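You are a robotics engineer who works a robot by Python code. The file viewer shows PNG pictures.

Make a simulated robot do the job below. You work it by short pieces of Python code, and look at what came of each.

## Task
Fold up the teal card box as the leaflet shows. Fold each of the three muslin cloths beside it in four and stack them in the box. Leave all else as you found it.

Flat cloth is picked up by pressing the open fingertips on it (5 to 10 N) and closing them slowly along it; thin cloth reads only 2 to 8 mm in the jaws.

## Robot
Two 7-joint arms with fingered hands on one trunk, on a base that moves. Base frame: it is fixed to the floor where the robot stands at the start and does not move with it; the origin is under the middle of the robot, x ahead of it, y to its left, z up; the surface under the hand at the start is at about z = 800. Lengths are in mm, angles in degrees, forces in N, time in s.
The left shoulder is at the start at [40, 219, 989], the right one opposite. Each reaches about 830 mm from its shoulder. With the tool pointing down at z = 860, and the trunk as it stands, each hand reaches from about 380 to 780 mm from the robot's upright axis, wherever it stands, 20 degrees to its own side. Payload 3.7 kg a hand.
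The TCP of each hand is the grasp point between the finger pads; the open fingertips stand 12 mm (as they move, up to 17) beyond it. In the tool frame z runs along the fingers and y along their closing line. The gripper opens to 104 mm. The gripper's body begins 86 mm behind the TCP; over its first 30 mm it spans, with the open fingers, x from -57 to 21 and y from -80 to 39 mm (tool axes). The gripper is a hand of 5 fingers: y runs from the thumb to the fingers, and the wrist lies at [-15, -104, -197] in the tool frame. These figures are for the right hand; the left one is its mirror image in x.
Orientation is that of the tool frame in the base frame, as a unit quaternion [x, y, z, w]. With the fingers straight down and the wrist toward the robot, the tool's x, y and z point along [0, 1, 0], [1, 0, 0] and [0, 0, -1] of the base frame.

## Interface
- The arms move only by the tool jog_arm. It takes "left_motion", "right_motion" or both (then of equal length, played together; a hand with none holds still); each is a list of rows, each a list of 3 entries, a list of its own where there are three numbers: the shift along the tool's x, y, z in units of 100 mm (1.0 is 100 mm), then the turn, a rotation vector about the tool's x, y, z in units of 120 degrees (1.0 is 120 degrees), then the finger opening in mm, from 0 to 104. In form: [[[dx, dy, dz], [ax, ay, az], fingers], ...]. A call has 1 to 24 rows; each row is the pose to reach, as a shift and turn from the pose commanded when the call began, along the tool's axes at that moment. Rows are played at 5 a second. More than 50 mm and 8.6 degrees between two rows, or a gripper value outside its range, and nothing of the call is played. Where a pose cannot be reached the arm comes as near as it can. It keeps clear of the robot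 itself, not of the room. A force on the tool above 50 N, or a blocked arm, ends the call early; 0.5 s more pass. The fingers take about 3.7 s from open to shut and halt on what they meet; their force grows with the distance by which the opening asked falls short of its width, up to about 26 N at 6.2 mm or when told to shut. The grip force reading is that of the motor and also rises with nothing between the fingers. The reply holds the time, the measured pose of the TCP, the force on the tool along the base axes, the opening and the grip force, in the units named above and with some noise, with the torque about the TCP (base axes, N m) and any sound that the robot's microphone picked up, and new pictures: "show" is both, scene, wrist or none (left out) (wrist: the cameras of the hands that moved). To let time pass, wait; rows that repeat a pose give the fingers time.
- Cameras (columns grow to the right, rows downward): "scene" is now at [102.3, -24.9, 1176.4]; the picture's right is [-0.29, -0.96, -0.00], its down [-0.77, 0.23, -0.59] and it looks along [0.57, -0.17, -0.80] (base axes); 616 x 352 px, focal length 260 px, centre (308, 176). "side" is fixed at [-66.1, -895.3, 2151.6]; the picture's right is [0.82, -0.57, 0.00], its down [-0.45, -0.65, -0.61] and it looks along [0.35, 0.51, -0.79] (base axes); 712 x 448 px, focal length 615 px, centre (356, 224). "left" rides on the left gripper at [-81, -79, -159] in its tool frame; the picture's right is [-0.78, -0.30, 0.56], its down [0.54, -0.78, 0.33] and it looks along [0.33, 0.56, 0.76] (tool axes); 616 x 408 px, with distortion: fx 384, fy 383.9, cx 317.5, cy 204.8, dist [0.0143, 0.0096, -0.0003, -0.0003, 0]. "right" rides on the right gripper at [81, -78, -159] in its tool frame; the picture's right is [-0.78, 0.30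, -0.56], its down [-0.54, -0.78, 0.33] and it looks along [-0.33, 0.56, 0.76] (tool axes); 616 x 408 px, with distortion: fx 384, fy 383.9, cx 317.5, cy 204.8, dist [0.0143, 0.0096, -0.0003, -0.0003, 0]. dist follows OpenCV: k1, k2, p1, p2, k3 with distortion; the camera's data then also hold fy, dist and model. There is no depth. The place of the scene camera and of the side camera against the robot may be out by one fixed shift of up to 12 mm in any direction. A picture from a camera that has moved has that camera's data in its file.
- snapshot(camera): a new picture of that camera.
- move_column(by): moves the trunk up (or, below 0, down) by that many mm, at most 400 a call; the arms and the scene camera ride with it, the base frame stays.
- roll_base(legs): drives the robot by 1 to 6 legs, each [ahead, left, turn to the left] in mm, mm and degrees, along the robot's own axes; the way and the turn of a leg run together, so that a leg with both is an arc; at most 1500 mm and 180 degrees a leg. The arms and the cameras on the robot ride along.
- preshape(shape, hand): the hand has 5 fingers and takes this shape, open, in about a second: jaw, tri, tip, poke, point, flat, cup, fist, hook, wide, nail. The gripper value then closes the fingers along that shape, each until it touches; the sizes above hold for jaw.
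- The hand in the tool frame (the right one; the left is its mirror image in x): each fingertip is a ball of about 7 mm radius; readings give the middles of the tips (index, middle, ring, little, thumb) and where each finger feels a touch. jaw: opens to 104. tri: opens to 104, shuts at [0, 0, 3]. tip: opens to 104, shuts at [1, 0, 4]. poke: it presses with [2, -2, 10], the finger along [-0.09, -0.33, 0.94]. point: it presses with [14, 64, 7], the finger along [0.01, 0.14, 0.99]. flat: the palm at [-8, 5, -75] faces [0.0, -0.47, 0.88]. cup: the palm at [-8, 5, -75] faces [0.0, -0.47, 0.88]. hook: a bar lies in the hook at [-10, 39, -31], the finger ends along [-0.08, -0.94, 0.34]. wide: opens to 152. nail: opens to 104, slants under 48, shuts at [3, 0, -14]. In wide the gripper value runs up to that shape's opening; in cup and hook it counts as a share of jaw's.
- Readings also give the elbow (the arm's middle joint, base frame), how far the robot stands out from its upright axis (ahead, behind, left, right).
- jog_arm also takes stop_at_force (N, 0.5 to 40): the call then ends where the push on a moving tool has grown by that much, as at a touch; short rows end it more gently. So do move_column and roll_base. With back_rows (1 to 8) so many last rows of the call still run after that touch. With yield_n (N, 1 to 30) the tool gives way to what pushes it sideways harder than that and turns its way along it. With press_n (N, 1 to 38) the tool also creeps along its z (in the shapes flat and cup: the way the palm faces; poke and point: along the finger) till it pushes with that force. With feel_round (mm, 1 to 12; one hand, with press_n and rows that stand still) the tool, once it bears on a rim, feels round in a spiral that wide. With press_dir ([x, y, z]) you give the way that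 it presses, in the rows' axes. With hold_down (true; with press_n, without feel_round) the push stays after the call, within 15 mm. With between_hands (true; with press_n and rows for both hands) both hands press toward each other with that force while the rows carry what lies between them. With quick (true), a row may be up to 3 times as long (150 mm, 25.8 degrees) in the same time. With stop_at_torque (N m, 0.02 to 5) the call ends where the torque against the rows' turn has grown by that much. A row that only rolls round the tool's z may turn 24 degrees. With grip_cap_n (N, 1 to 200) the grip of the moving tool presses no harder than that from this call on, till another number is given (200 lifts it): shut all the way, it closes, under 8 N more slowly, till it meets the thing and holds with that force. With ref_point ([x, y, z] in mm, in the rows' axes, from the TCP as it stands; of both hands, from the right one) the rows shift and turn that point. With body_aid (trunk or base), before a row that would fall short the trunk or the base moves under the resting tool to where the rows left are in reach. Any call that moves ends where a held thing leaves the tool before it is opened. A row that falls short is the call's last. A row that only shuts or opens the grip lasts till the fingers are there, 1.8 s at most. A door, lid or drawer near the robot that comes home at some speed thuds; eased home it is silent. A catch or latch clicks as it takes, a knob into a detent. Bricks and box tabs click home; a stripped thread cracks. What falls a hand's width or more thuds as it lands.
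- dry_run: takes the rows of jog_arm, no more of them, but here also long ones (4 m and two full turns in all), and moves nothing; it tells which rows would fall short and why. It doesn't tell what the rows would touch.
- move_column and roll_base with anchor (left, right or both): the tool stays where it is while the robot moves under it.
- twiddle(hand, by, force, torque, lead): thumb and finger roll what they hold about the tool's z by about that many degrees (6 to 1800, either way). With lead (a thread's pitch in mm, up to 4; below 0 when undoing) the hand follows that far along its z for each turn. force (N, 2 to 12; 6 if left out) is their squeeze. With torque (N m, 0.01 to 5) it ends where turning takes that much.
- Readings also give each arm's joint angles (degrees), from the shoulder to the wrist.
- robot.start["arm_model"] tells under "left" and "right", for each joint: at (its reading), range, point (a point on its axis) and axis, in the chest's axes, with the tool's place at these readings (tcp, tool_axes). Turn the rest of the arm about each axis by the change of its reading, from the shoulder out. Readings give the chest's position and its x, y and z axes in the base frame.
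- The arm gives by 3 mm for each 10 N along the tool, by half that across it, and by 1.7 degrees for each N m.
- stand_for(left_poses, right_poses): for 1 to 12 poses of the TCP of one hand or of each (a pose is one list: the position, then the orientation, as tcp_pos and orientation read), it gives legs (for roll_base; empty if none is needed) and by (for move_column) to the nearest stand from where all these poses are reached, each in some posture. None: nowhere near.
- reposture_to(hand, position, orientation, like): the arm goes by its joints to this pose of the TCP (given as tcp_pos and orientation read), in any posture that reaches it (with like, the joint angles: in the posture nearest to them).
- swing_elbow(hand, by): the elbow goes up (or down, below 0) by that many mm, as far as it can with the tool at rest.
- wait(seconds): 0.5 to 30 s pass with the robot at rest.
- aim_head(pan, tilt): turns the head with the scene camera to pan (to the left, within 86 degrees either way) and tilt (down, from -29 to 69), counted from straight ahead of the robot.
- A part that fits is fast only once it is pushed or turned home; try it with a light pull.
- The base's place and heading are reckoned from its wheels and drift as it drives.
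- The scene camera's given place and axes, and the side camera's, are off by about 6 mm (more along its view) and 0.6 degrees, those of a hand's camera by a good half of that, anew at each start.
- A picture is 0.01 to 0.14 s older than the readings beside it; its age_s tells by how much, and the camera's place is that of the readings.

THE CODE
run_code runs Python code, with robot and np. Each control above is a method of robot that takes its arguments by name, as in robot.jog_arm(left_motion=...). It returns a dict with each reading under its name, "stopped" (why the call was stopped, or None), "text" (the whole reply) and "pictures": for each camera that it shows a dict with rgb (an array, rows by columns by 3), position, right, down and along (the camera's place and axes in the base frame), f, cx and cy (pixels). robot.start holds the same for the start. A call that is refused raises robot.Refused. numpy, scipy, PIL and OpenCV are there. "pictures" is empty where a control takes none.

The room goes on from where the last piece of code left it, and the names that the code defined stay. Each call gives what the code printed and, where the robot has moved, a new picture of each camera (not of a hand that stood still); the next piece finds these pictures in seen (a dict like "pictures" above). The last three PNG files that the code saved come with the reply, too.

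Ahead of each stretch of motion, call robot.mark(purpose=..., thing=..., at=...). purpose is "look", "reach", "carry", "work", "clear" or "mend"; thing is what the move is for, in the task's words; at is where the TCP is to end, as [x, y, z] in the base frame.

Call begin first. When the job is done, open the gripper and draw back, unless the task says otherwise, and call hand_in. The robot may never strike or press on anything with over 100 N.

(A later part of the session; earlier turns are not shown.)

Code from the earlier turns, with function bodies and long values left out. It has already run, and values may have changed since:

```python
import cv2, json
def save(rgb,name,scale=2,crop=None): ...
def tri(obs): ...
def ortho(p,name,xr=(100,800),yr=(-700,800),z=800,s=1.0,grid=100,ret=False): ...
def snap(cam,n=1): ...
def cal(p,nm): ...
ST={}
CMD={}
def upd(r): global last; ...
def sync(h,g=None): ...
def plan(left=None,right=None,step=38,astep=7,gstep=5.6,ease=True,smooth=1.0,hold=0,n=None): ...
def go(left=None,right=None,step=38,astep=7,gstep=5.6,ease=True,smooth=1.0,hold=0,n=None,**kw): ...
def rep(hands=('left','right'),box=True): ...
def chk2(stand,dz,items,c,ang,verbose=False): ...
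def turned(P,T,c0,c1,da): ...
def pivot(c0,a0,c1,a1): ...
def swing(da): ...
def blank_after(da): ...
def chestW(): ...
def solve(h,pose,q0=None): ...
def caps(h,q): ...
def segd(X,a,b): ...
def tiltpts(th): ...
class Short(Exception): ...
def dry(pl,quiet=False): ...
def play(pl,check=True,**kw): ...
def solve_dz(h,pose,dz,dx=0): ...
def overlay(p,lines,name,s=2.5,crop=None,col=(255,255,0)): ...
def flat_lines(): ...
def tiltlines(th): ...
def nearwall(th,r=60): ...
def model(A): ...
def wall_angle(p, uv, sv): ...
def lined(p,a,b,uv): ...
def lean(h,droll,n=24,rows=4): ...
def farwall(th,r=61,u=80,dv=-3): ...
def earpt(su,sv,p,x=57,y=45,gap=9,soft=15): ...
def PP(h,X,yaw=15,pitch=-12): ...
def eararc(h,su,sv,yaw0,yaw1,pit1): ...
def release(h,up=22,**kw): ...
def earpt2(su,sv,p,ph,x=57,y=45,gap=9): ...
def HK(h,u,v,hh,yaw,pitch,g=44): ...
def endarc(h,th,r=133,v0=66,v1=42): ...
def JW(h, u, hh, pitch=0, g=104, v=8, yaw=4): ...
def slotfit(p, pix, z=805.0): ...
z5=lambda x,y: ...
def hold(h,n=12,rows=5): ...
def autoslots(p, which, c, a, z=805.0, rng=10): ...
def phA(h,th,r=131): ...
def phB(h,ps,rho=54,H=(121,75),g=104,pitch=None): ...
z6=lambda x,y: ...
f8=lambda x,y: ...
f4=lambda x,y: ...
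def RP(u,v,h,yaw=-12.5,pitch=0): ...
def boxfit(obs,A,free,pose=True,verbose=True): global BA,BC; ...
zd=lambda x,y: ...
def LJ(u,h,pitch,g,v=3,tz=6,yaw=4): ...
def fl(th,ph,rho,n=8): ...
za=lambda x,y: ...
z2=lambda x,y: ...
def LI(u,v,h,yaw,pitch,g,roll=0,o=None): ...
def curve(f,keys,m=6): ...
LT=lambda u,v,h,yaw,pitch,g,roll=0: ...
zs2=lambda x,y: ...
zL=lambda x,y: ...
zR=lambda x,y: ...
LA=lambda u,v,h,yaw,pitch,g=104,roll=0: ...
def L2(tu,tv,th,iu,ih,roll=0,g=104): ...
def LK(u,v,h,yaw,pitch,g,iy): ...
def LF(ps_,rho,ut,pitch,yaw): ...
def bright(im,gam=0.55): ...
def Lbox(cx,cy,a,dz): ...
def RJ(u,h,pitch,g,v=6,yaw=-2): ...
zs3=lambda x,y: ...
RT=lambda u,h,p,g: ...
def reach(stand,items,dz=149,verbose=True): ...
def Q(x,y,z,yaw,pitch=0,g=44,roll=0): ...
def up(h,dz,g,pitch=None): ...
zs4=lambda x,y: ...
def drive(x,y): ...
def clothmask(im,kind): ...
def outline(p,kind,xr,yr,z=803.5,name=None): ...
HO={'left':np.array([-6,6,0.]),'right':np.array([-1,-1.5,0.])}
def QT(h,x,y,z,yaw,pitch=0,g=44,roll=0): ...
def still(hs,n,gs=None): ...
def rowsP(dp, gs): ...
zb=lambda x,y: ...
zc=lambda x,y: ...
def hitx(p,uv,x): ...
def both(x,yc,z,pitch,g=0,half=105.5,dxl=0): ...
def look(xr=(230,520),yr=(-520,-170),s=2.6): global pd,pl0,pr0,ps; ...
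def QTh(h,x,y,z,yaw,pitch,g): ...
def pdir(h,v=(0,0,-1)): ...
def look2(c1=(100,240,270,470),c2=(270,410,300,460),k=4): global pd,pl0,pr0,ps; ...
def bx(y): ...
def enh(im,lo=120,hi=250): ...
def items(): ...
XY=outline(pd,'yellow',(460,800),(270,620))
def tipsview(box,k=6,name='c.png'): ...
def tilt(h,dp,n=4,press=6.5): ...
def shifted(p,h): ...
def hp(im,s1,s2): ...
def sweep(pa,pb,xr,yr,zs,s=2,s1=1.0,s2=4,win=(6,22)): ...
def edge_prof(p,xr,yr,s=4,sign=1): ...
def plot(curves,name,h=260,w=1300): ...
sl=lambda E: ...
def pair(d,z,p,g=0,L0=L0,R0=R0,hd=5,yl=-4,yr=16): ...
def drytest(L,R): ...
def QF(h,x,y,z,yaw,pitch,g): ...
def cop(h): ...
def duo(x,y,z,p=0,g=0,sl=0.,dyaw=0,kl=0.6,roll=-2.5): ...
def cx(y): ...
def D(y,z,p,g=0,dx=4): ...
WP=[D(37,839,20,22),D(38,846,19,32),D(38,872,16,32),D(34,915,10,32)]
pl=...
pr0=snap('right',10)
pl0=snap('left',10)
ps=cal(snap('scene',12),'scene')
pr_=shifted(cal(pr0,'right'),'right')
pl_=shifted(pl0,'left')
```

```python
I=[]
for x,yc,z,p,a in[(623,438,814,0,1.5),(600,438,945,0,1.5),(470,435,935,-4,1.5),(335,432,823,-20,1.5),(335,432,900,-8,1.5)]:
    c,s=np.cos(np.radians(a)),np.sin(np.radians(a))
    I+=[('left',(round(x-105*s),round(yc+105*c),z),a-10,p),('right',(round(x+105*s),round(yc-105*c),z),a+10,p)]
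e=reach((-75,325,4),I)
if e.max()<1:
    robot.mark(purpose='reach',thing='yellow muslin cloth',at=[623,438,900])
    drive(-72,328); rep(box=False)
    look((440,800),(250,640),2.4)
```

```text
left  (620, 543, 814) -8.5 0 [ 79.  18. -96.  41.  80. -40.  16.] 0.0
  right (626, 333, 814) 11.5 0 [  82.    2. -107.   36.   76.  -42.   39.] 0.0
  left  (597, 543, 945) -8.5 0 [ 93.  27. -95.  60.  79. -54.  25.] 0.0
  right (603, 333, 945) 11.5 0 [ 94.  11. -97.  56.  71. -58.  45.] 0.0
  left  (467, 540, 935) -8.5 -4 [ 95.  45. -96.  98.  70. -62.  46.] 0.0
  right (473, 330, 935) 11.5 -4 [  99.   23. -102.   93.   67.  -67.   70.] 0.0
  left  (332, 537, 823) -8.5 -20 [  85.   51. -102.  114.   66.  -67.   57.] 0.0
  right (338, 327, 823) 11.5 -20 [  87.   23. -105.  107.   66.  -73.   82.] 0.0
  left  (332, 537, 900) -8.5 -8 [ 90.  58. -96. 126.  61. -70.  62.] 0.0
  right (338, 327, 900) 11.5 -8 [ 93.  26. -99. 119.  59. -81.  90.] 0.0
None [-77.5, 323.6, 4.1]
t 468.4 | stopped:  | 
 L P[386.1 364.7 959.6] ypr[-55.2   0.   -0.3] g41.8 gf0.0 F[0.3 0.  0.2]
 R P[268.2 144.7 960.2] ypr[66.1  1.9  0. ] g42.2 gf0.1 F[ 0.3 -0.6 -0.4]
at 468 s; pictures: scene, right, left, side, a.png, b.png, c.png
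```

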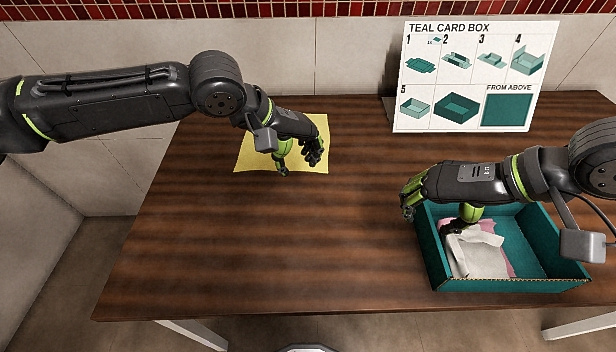

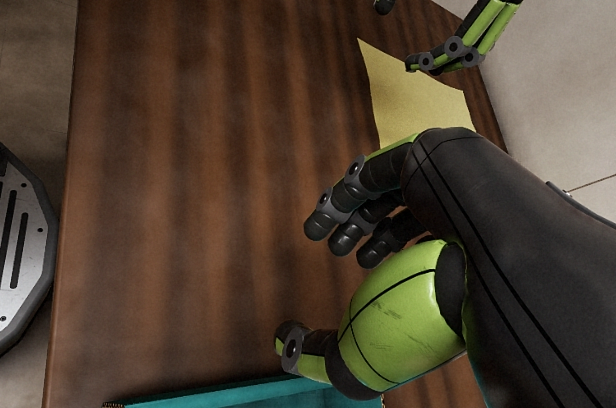

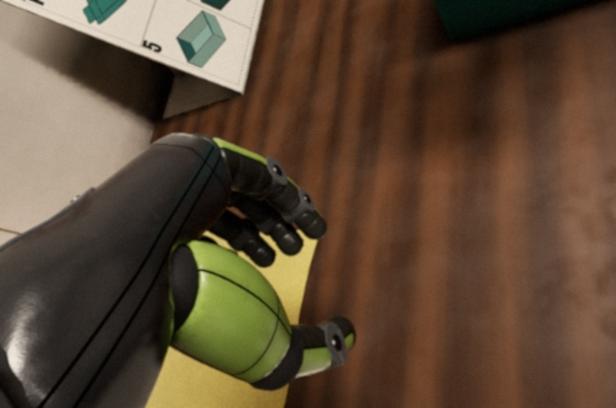

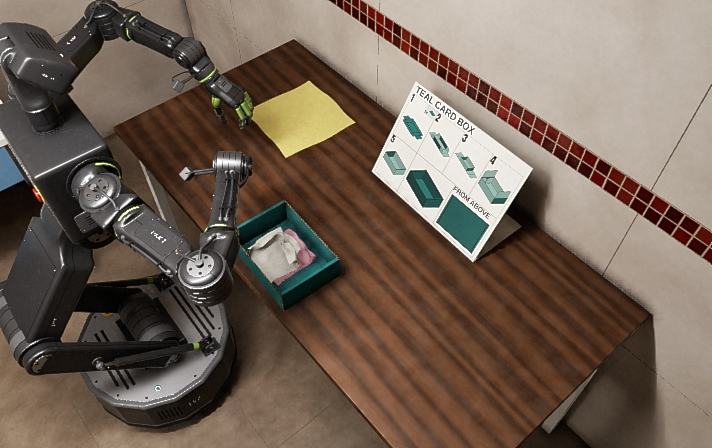

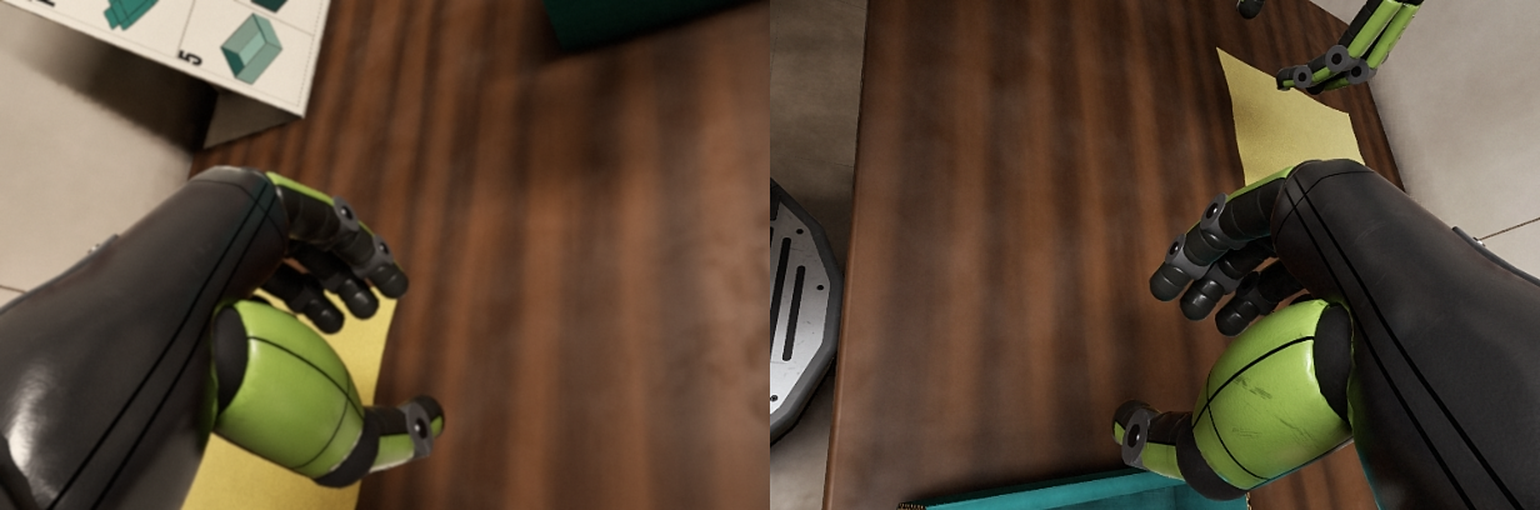

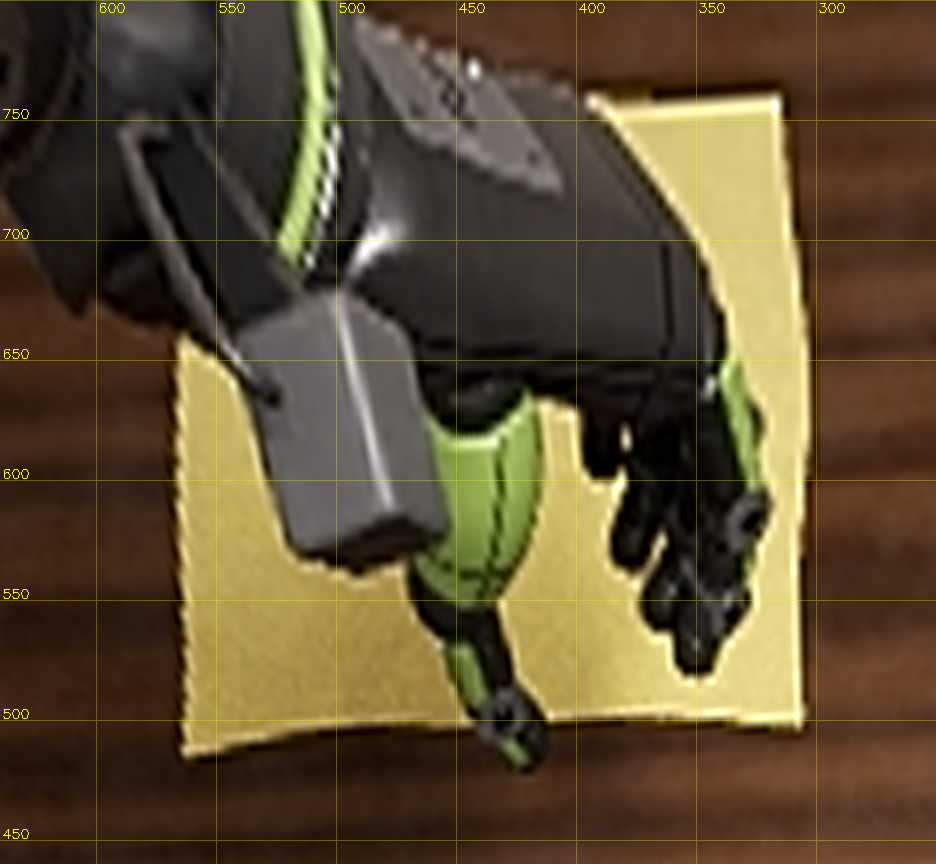

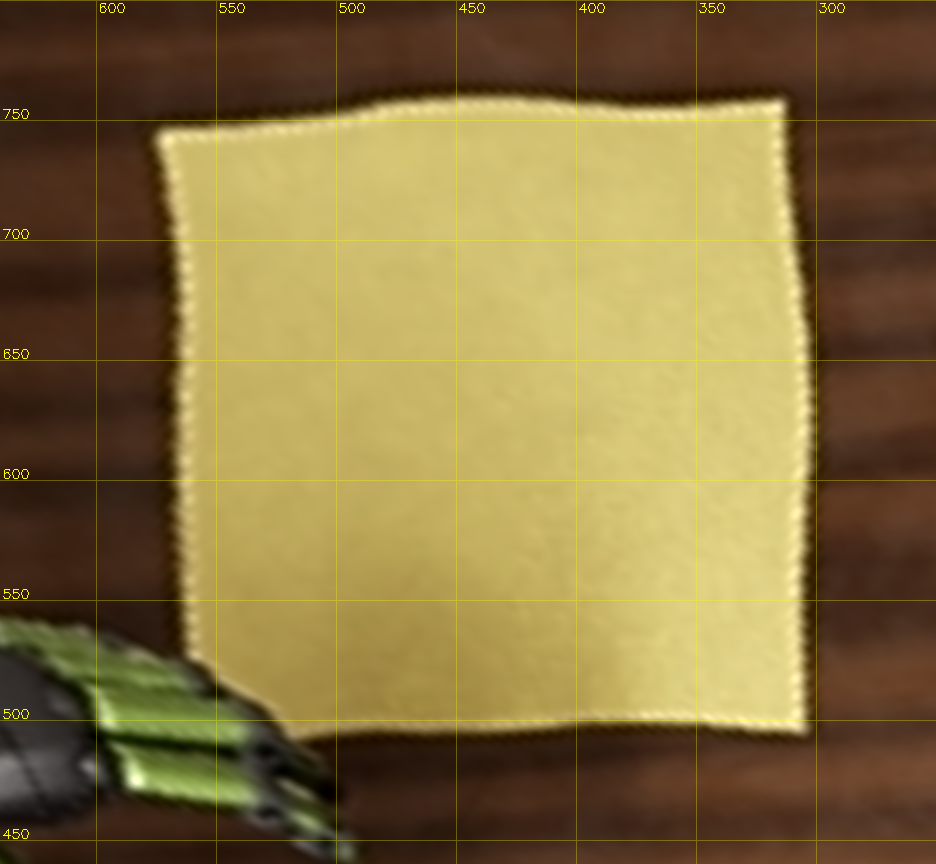

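```python
HO['left']=np.array([-6,5,0.]); HO['right']=np.array([1,-1.5,0.])
robot.mark(purpose='reach',thing='yellow muslin cloth, midline',at=[624,436,815])
pl=plan(left=[QT('left',520,490,930,-25,0,50),QT('left',610,540,868,-8,0,54),QT('left',619.5,542,828,-7,0.3,54)],
        right=[QT('right',470,250,930,35,1,50),QT('right',615,325,868,13,0,54),QT('right',629,329,828,12,0.3,54)]); print(len(pl['left']))
play(pl); rep(box=False)
look((440,800),(250,640),2.4); tipsview((230,100,350,180),10)
pl_=shifted(pl0,'left'); pr_=shifted(cal(pr0,'right'),'right')
a=ortho(pl_,'',(540,800),(280,600),803.5,2,ret=True); b=ortho(pr_,'',(540,800),(280,600),803.5,2,ret=True)
for im in (a,b):
    for x,y in XY: cv2.circle(im,(int((600-y)*2),int((800-x)*2)),0,(255,0,0),-1)
save(np.hstack([a,b]),'b.png',1)
```

```text
13
t 472.2 | stopped:  | 
 L P[625.7 536.7 828.8] ypr[-7.2  0.4  0.3] g52.5 gf0.1 F[ 0.   0.3 -0.2]
 R P[629.4 330.  829. ] ypr[12.3  0.3  0.1] g52.7 gf0.1 F[ 0.  -0.5 -0.2]
at 472 s; pictures: scene, right, left, side, a.png, c.png, b.png
```

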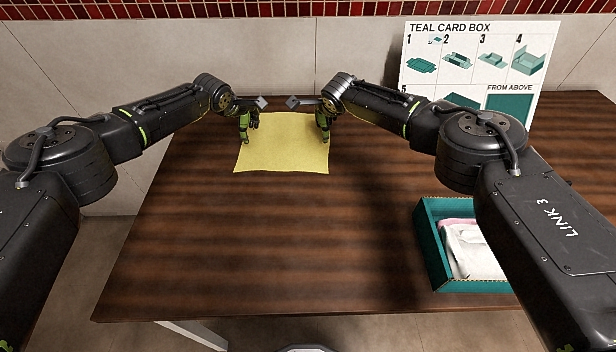

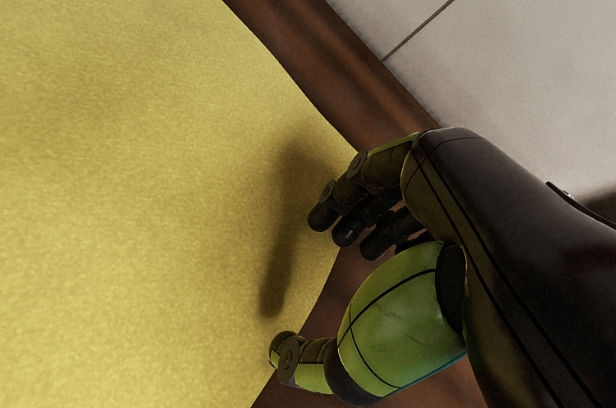

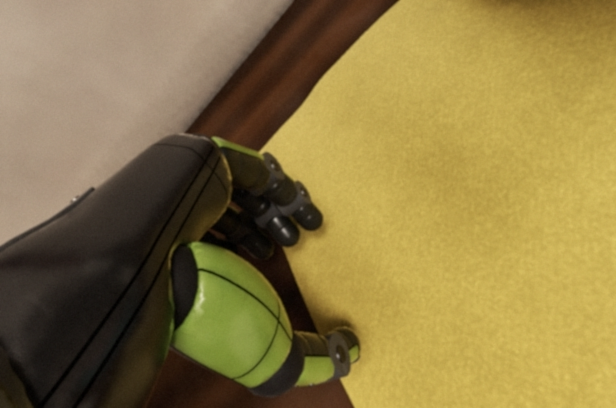

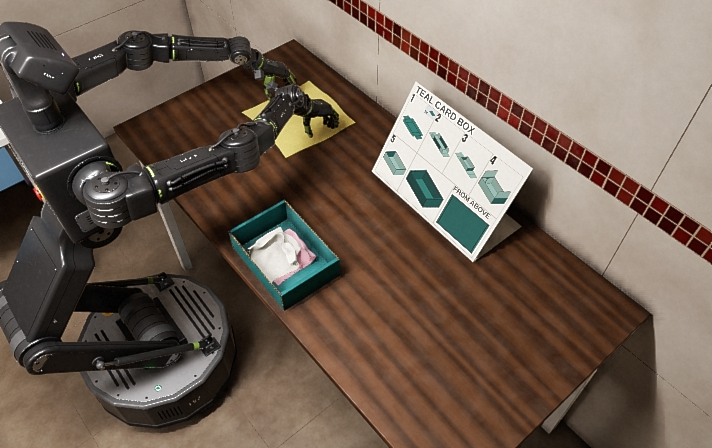

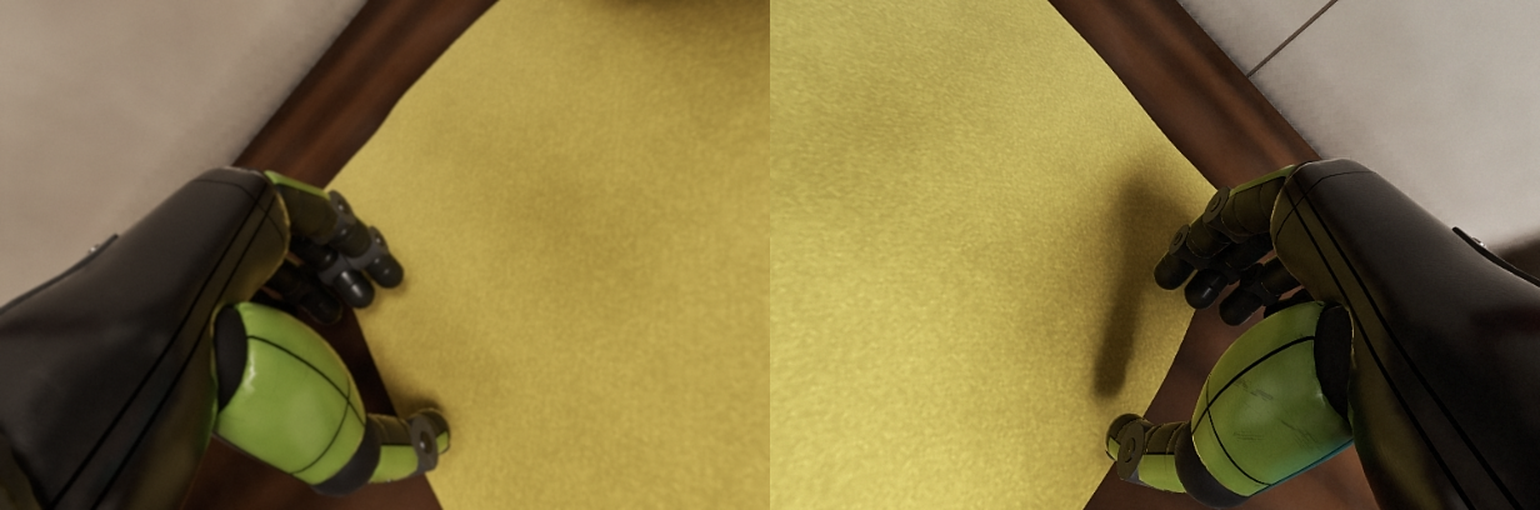

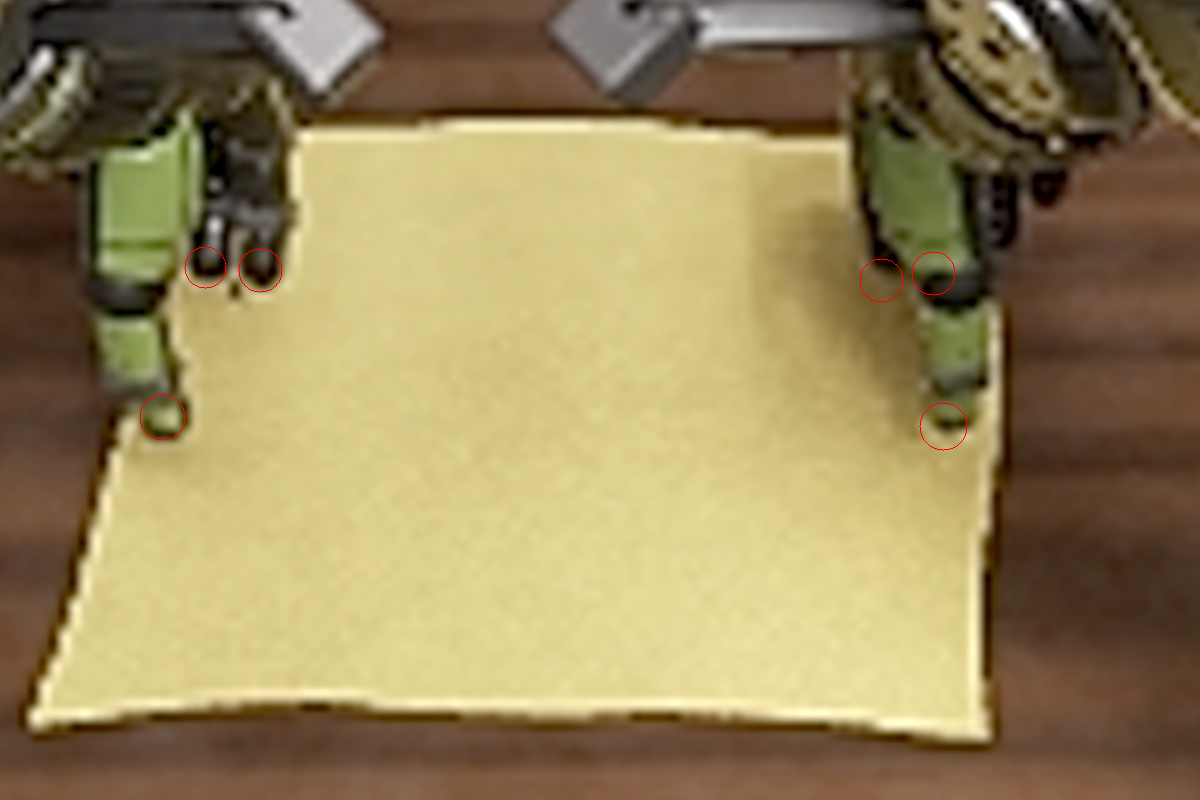

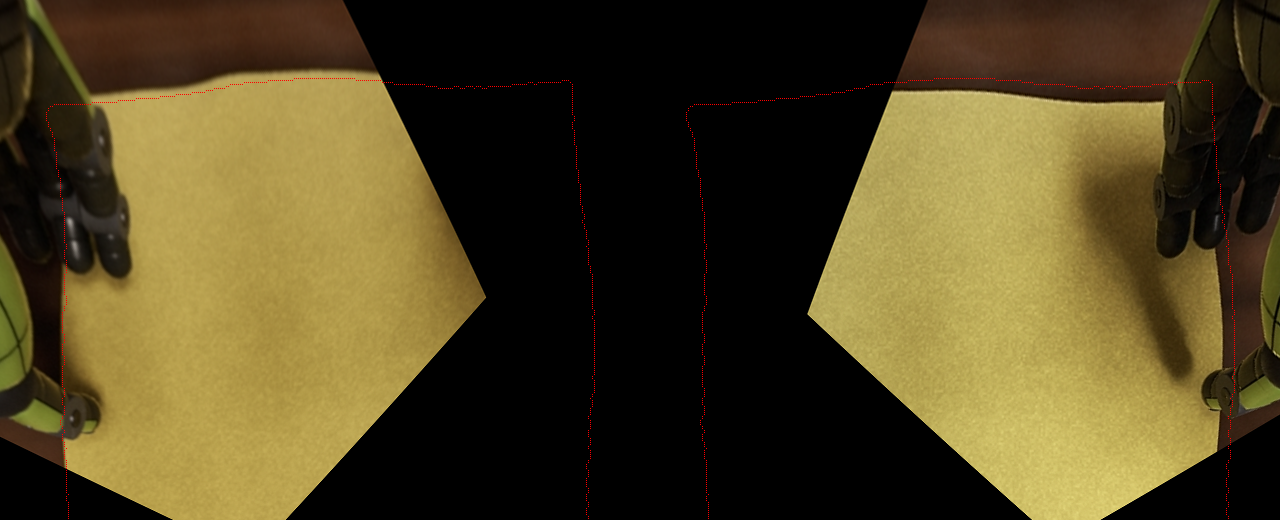

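```python
HO['right']=np.array([5,-4,0.])
go(left=[QT('left',619.5,542,819,-7,0.3,54)],right=[QT('right',629,329,818,12,-0.1,54)],step=10)
M0={h:ST[h]['M'].copy() for h in ST}; F0={h:ST[h]['F'].copy() for h in ST}; print(F0)
r=upd(robot.jog_arm(**still(('left','right'),6),press_n=9))
for h in ST: sync(h)
rep(box=False); print(cop('left'),cop('right'))
```

```text
{'left': array([ 0.4, -0.2,  0. ]), 'right': array([ 0.3, -0.5, -0.2])}
t 474.7 | stopped:  | left_mean force: [0.47, 0.51, 4.91] / right_mean force: [0.47, -0.62, 3.08] / right_touch: [-, -, -, -, [1.3, -38.1, 11.6]]
 L P[626.4 536.1 813.5] ypr[-7.2  0.6  0.2] g53.4 gf0.1 F[ 0.6  0.8 10.3]
 R P[624.8 332.7 806.4] ypr[11.8  0.1  0.1] g53.0 gf0.1 F[ 0.9 -0.7  9.2]
(-19.5, -0.5, array([ 0.2,  1. , 10.3])) (-37.1, -1.0, array([ 0.6, -0.2,  9.4]))
at 475 s; pictures: scene, right, left, side
```

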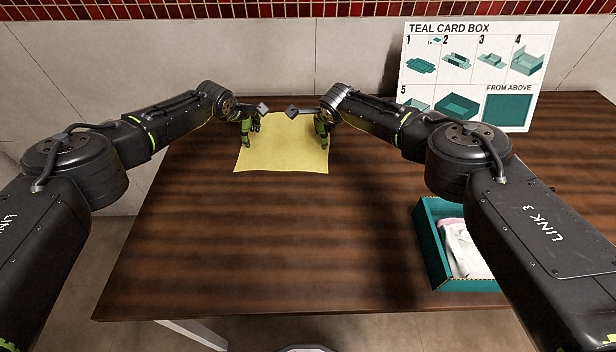

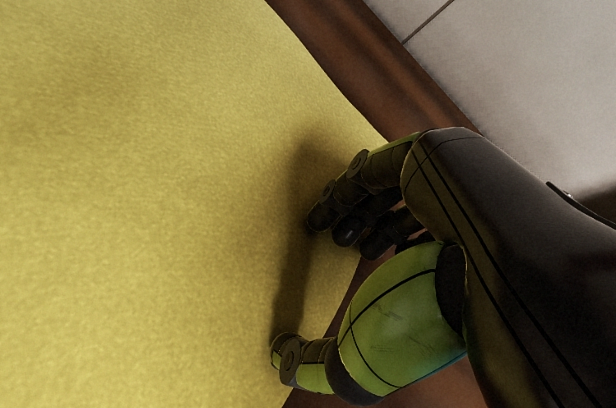

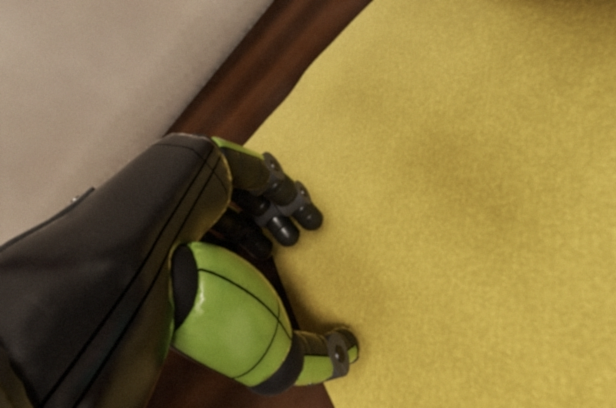

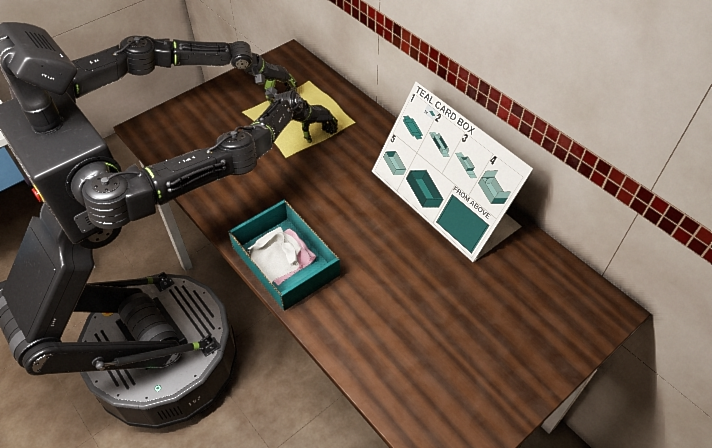

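```python
rl,_=tilt('left',-0.45,4); rr,_=tilt('right',-1.2,4)
r=upd(robot.jog_arm(left_motion=rl,right_motion=rr,press_n=9))
for h in ST: sync(h)
rep(box=False); print(cop('left'),cop('right'))
HO['right']=np.array([0,-2,6.5])
look((440,800),(250,640),2.4); tipsview((230,100,350,180),10)
pl_=shifted(pl0,'left'); pr_=shifted(cal(pr0,'right'),'right')
a=ortho(pl_,'',(540,800),(280,600),803.5,2,ret=True); b=ortho(pr_,'',(540,800),(280,600),803.5,2,ret=True)
for im in (a,b):
    for x,y in XY: cv2.circle(im,(int((600-y)*2),int((800-x)*2)),0,(255,0,0),-1)
save(np.hstack([a,b]),'b.png',1)
```

```text
t 476.0 | stopped:  | left_mean force: [0.81, 1.2, 8.74] / right_mean force: [0.42, -1.5, 9.9] / right_touch: [[10.5, 35.1, 12.7], -, -, -, -]
 L P[626.9 536.2 813.3] ypr[-7.2  0.4  0.1] g53.6 gf0.1 F[0.6 1.2 9. ]
 R P[625.9 332.2 806.4] ypr[11.9 -0.8  0.2] g53.6 gf0.1 F[ 0.4 -1.5  9.9]
(3.2, 1.5, array([0.2, 1.4, 9. ])) (-11.6, 2.5, array([ 0.1, -1. , 10.1]))
at 476 s; pictures: scene, side, a.png, c.png, b.png
```

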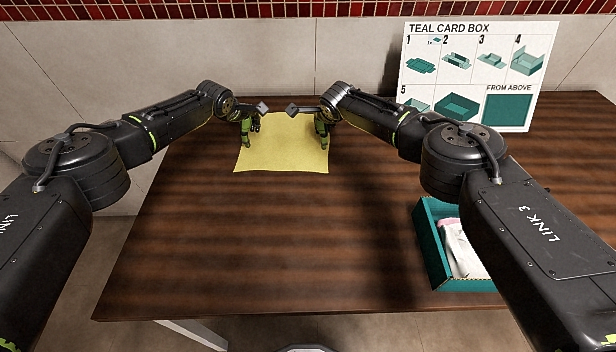

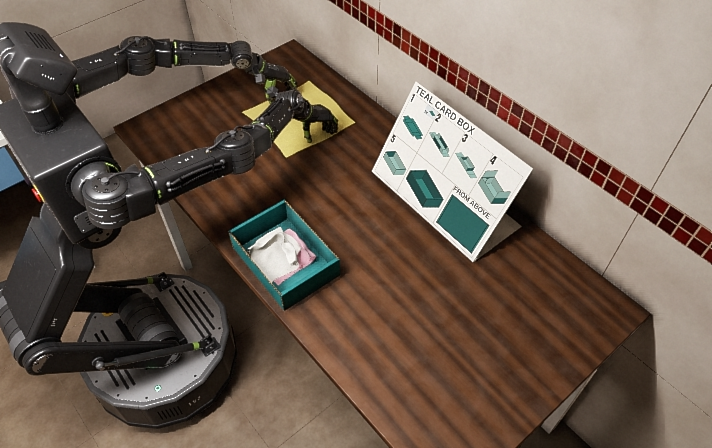

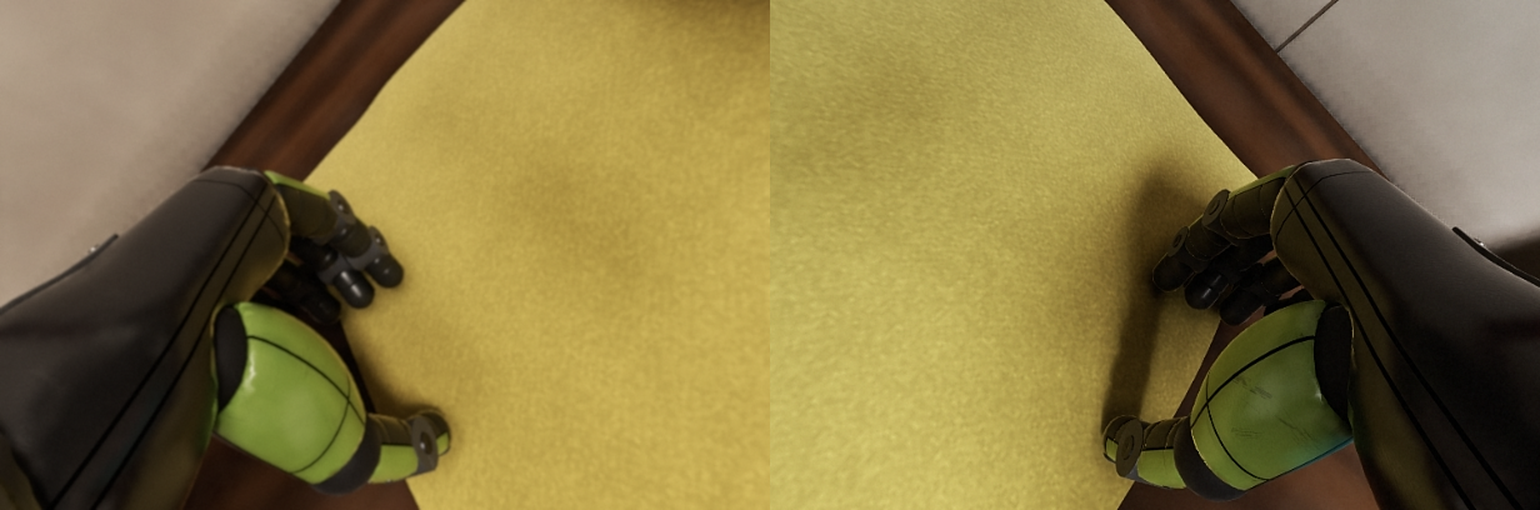

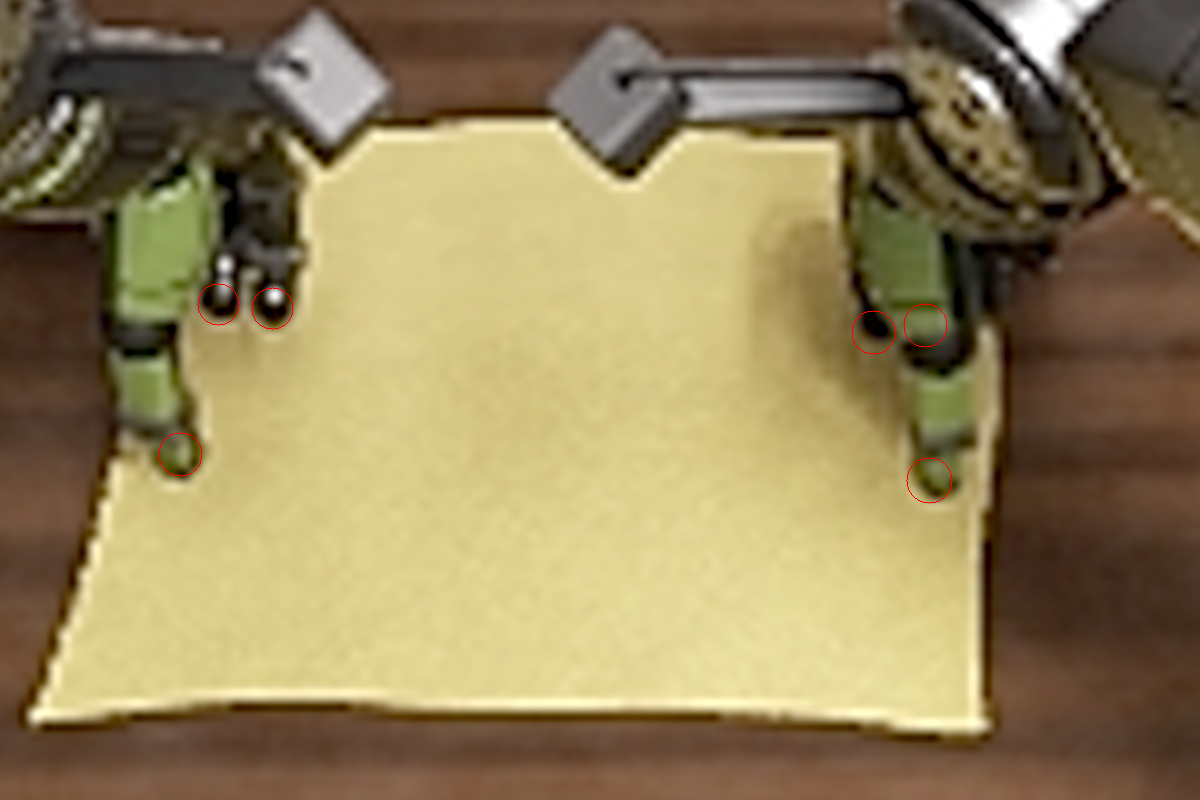

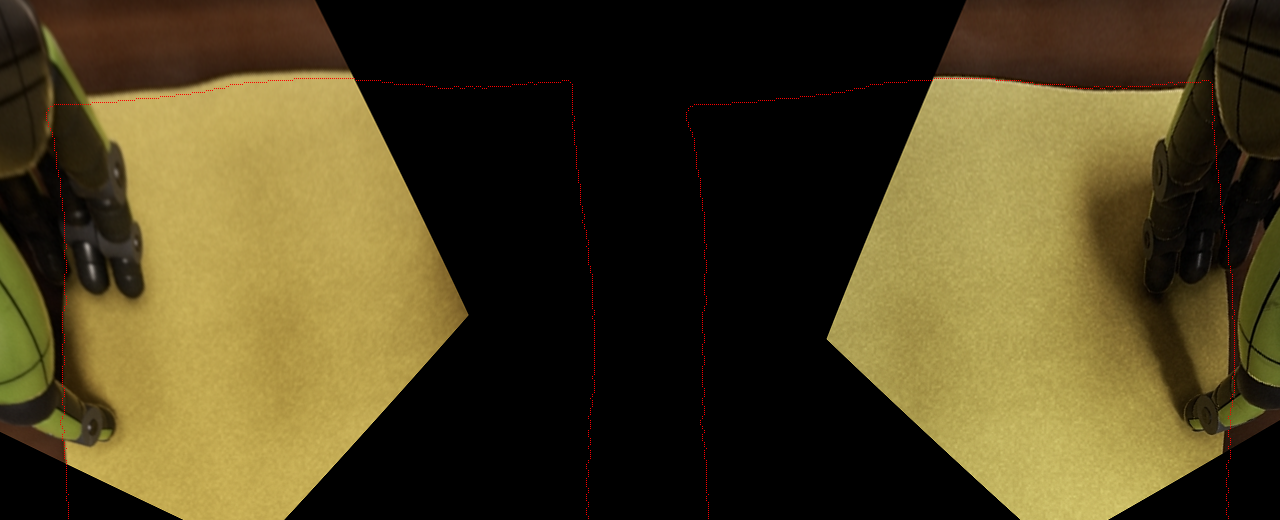

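```python
robot.mark(purpose='work',thing='yellow muslin cloth, first fold',at=[624,436,813])
r=upd(robot.jog_arm(**still(('left','right'),4,[0]*4),press_n=8.5))
for h in ST: sync(h,0)
rep(box=False); print(ST['left']['tips'].round(0).tolist(),ST['right']['tips'].round(0).tolist())
look((440,800),(250,640),2.4)
```

```text
t 479.7 | stopped:  | left_mean force: [-0.64, -0.3, 7.98] / left_touch: [-, -, -, -, [-3.6, -12.1, 11.7]] / right_mean force: [0.72, -1.65, 8.87]
 L P[626.3 535.1 813.3] ypr[-7.2  0.2 -0.1] g0.0 gf26.0 F[-0.6 -0.3  8.8]
 R P[626.1 331.1 806.8] ypr[11.8 -1.1 -0.1] g0.0 gf26.1 F[-0.5 -1.6  8.7]
[[-7.0, 4.0, 5.0], [13.0, 1.0, 3.0], [27.0, -1.0, -1.0], [43.0, 2.0, -12.0], [0.0, -8.0, 3.0]] [[6.0, 5.0, 4.0], [-7.0, 3.0, 4.0], [-28.0, 0.0, 0.0], [-43.0, 3.0, -12.0], [2.0, -10.0, 3.0]]
at 480 s; pictures: scene, right, left, side, a.png, b.png, c.png
```

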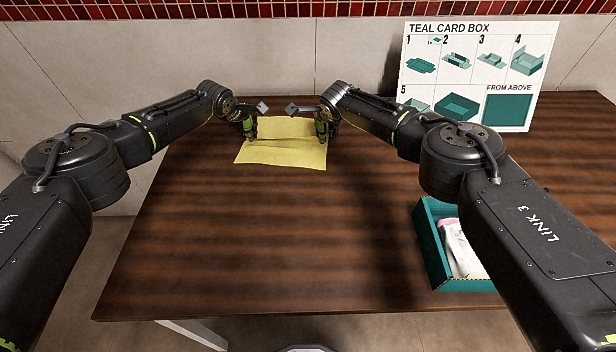

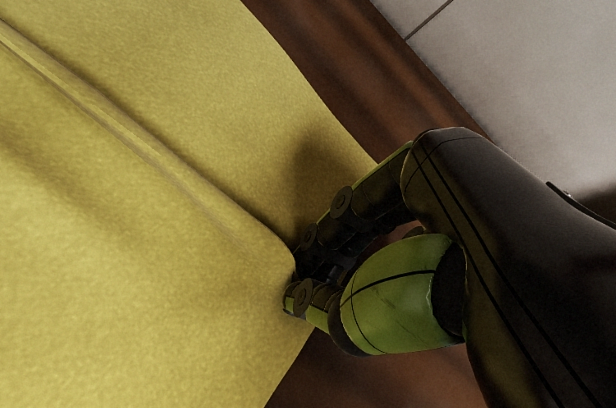

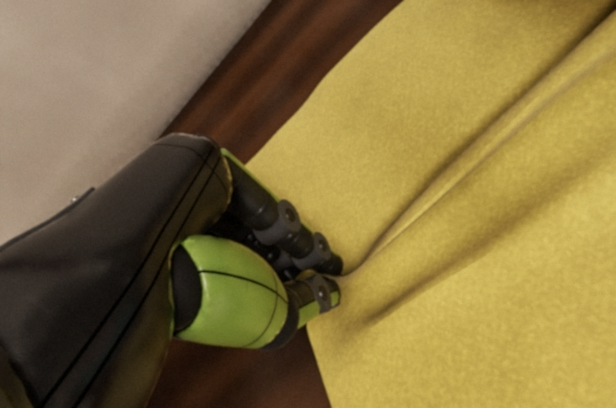

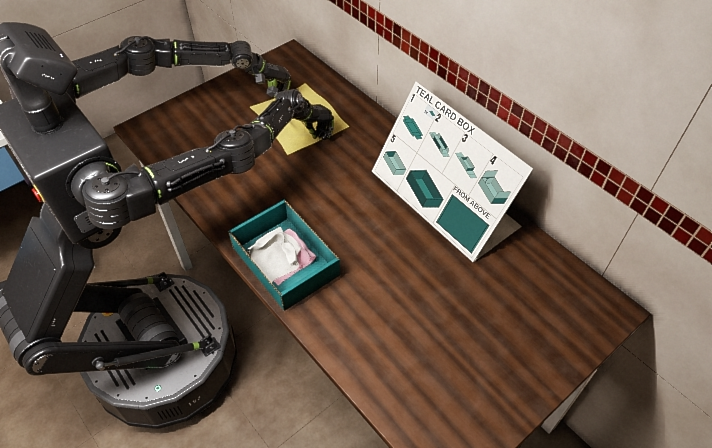

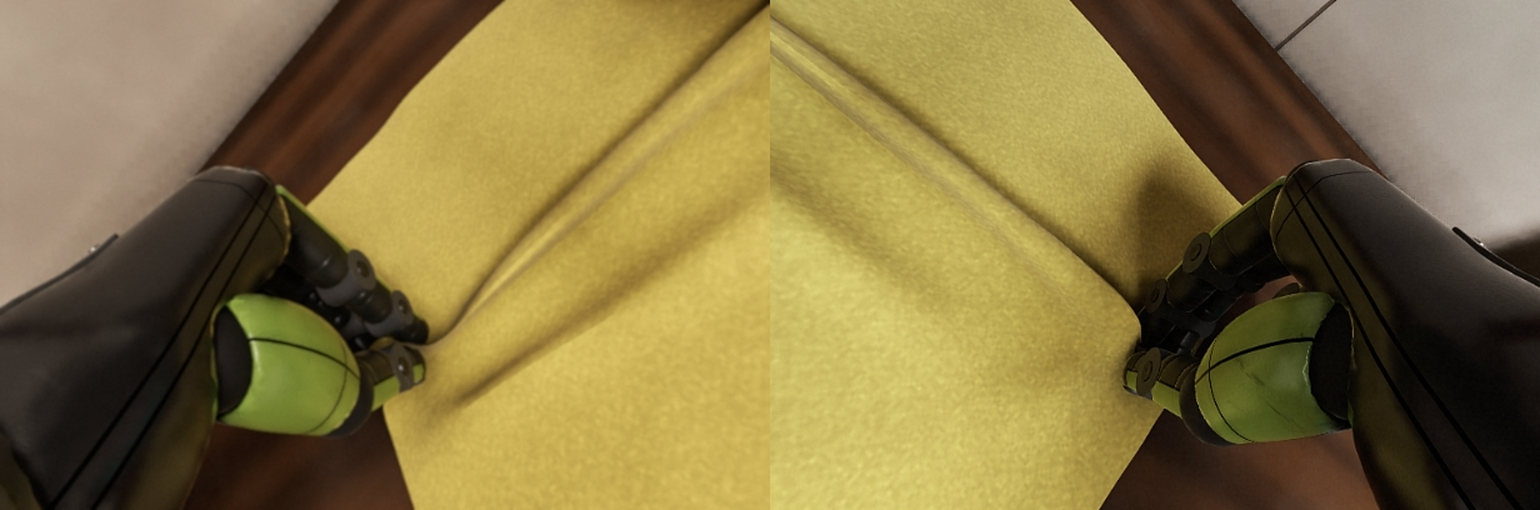

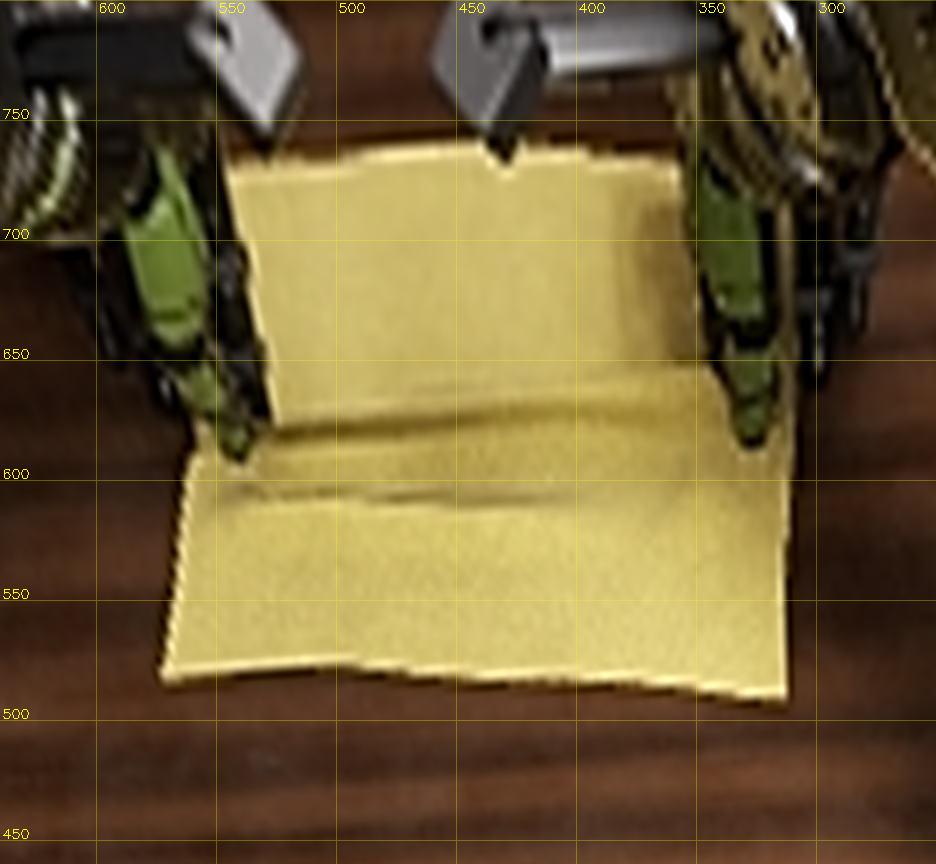

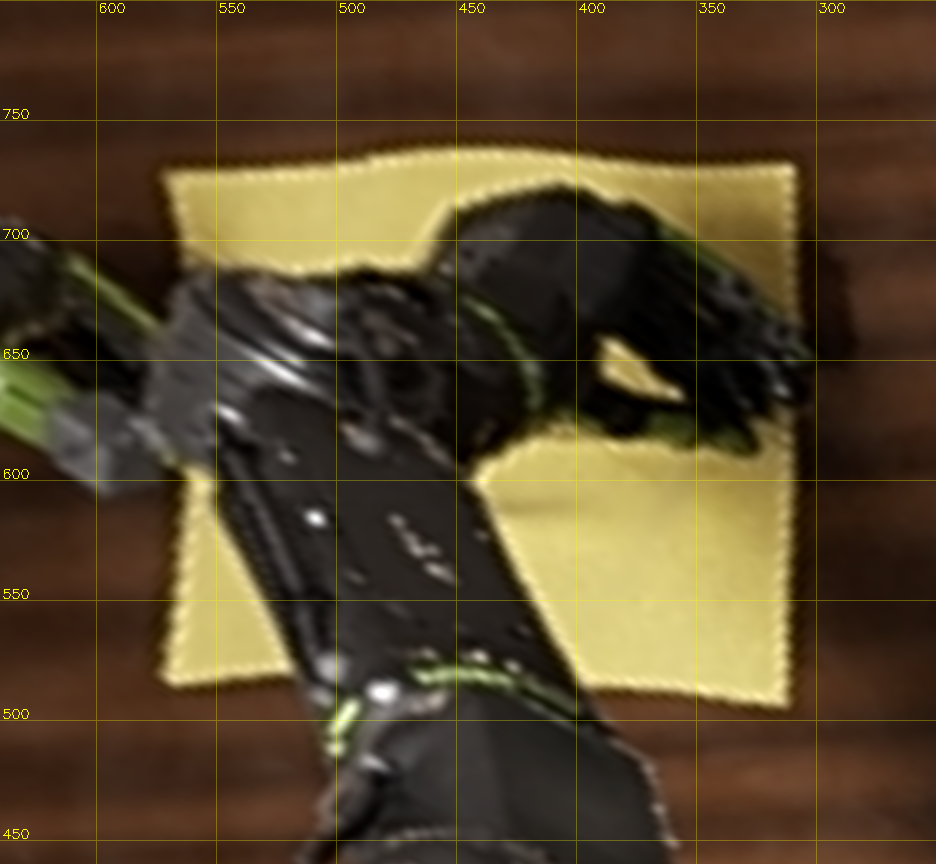

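```python
L0=CMD['left'][0].copy();R0=CMD['right'][0].copy()
go(left=[(L0+[0,0,60],CMD['left'][1],0)],right=[(R0+[0,0,60],CMD['right'][1],0)],step=16,ease=False)
for h in ST: sync(h,0)
def gap(h): t=ST[h]['tips']; return round(float(min(np.linalg.norm(t[4]-t[0]),np.linalg.norm(t[4]-t[1]))),1)
print(gap('left'),gap('right'),ST['left']['gf'],ST['right']['gf'],ST['left']['F'],ST['right']['F'])
if min(ST['left']['gf'],ST['right']['gf'])>20 and min(gap('left'),gap('right'))>12:
    def pairY(x,z,p,g=0):
        k=np.clip((x-340)/286,0,1)
        return Q(x,L0[1]-0.5,z,-7.2,p,g),Q(x-3*(1-k),R0[1]+0.5,z-1-5.5*k,11.8,p-0.8,g)
    robot.mark(purpose='work',thing='yellow muslin cloth, first fold',at=[338,433,823])
    WP=[pairY(*k) for k in [(624,920,0),(600,946,0),(540,950,-2),(485,944,-4)]]
    p1=plan(left=[w[0] for w in WP],right=[w[1] for w in WP],step=24,ease=False,smooth=0.7)
    keep=dict(CMD)
    for h in ST: CMD[h]=p1[h][-1]
    WP=[pairY(*k) for k in [(460,932,-6),(432,912,-9),(400,886,-13),(368,855,-17),(338,824,-20)]]
    p2=plan(left=[w[0] for w in WP],right=[w[1] for w in WP],step=18,smooth=0.7)
    CMD.update(keep)
    play({h:p1[h]+p2[h] for h in p1}); rep(box=False); print(gap('left'),gap('right'))
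look((260,560),(260,620),2.6)
```

```text
!! left off by 6.0 [-0.   1.6 -5.8]
!! right off by 5.6 [-0.9  1.2 -5.4]
14.1 13.8 26.3 26.0 [ 0.2  0.1 -0.3] [ 0.2 -0.5 -0.3]
t 489.8 | stopped:  | 
 L P[337.8 533.1 823.7] ypr[ -7.1 -20.1  -0.1] g0.0 gf26.3 F[-0.1 -0.3  0.3]
 R P[334.  331.4 822.8] ypr[ 11.7 -20.6   0.2] g0.0 gf26.3 F[ 0.2 -0.3 -0.2]
14.1 10.4
at 490 s; pictures: scene, right, left, side, a.png, b.png, c.png
```

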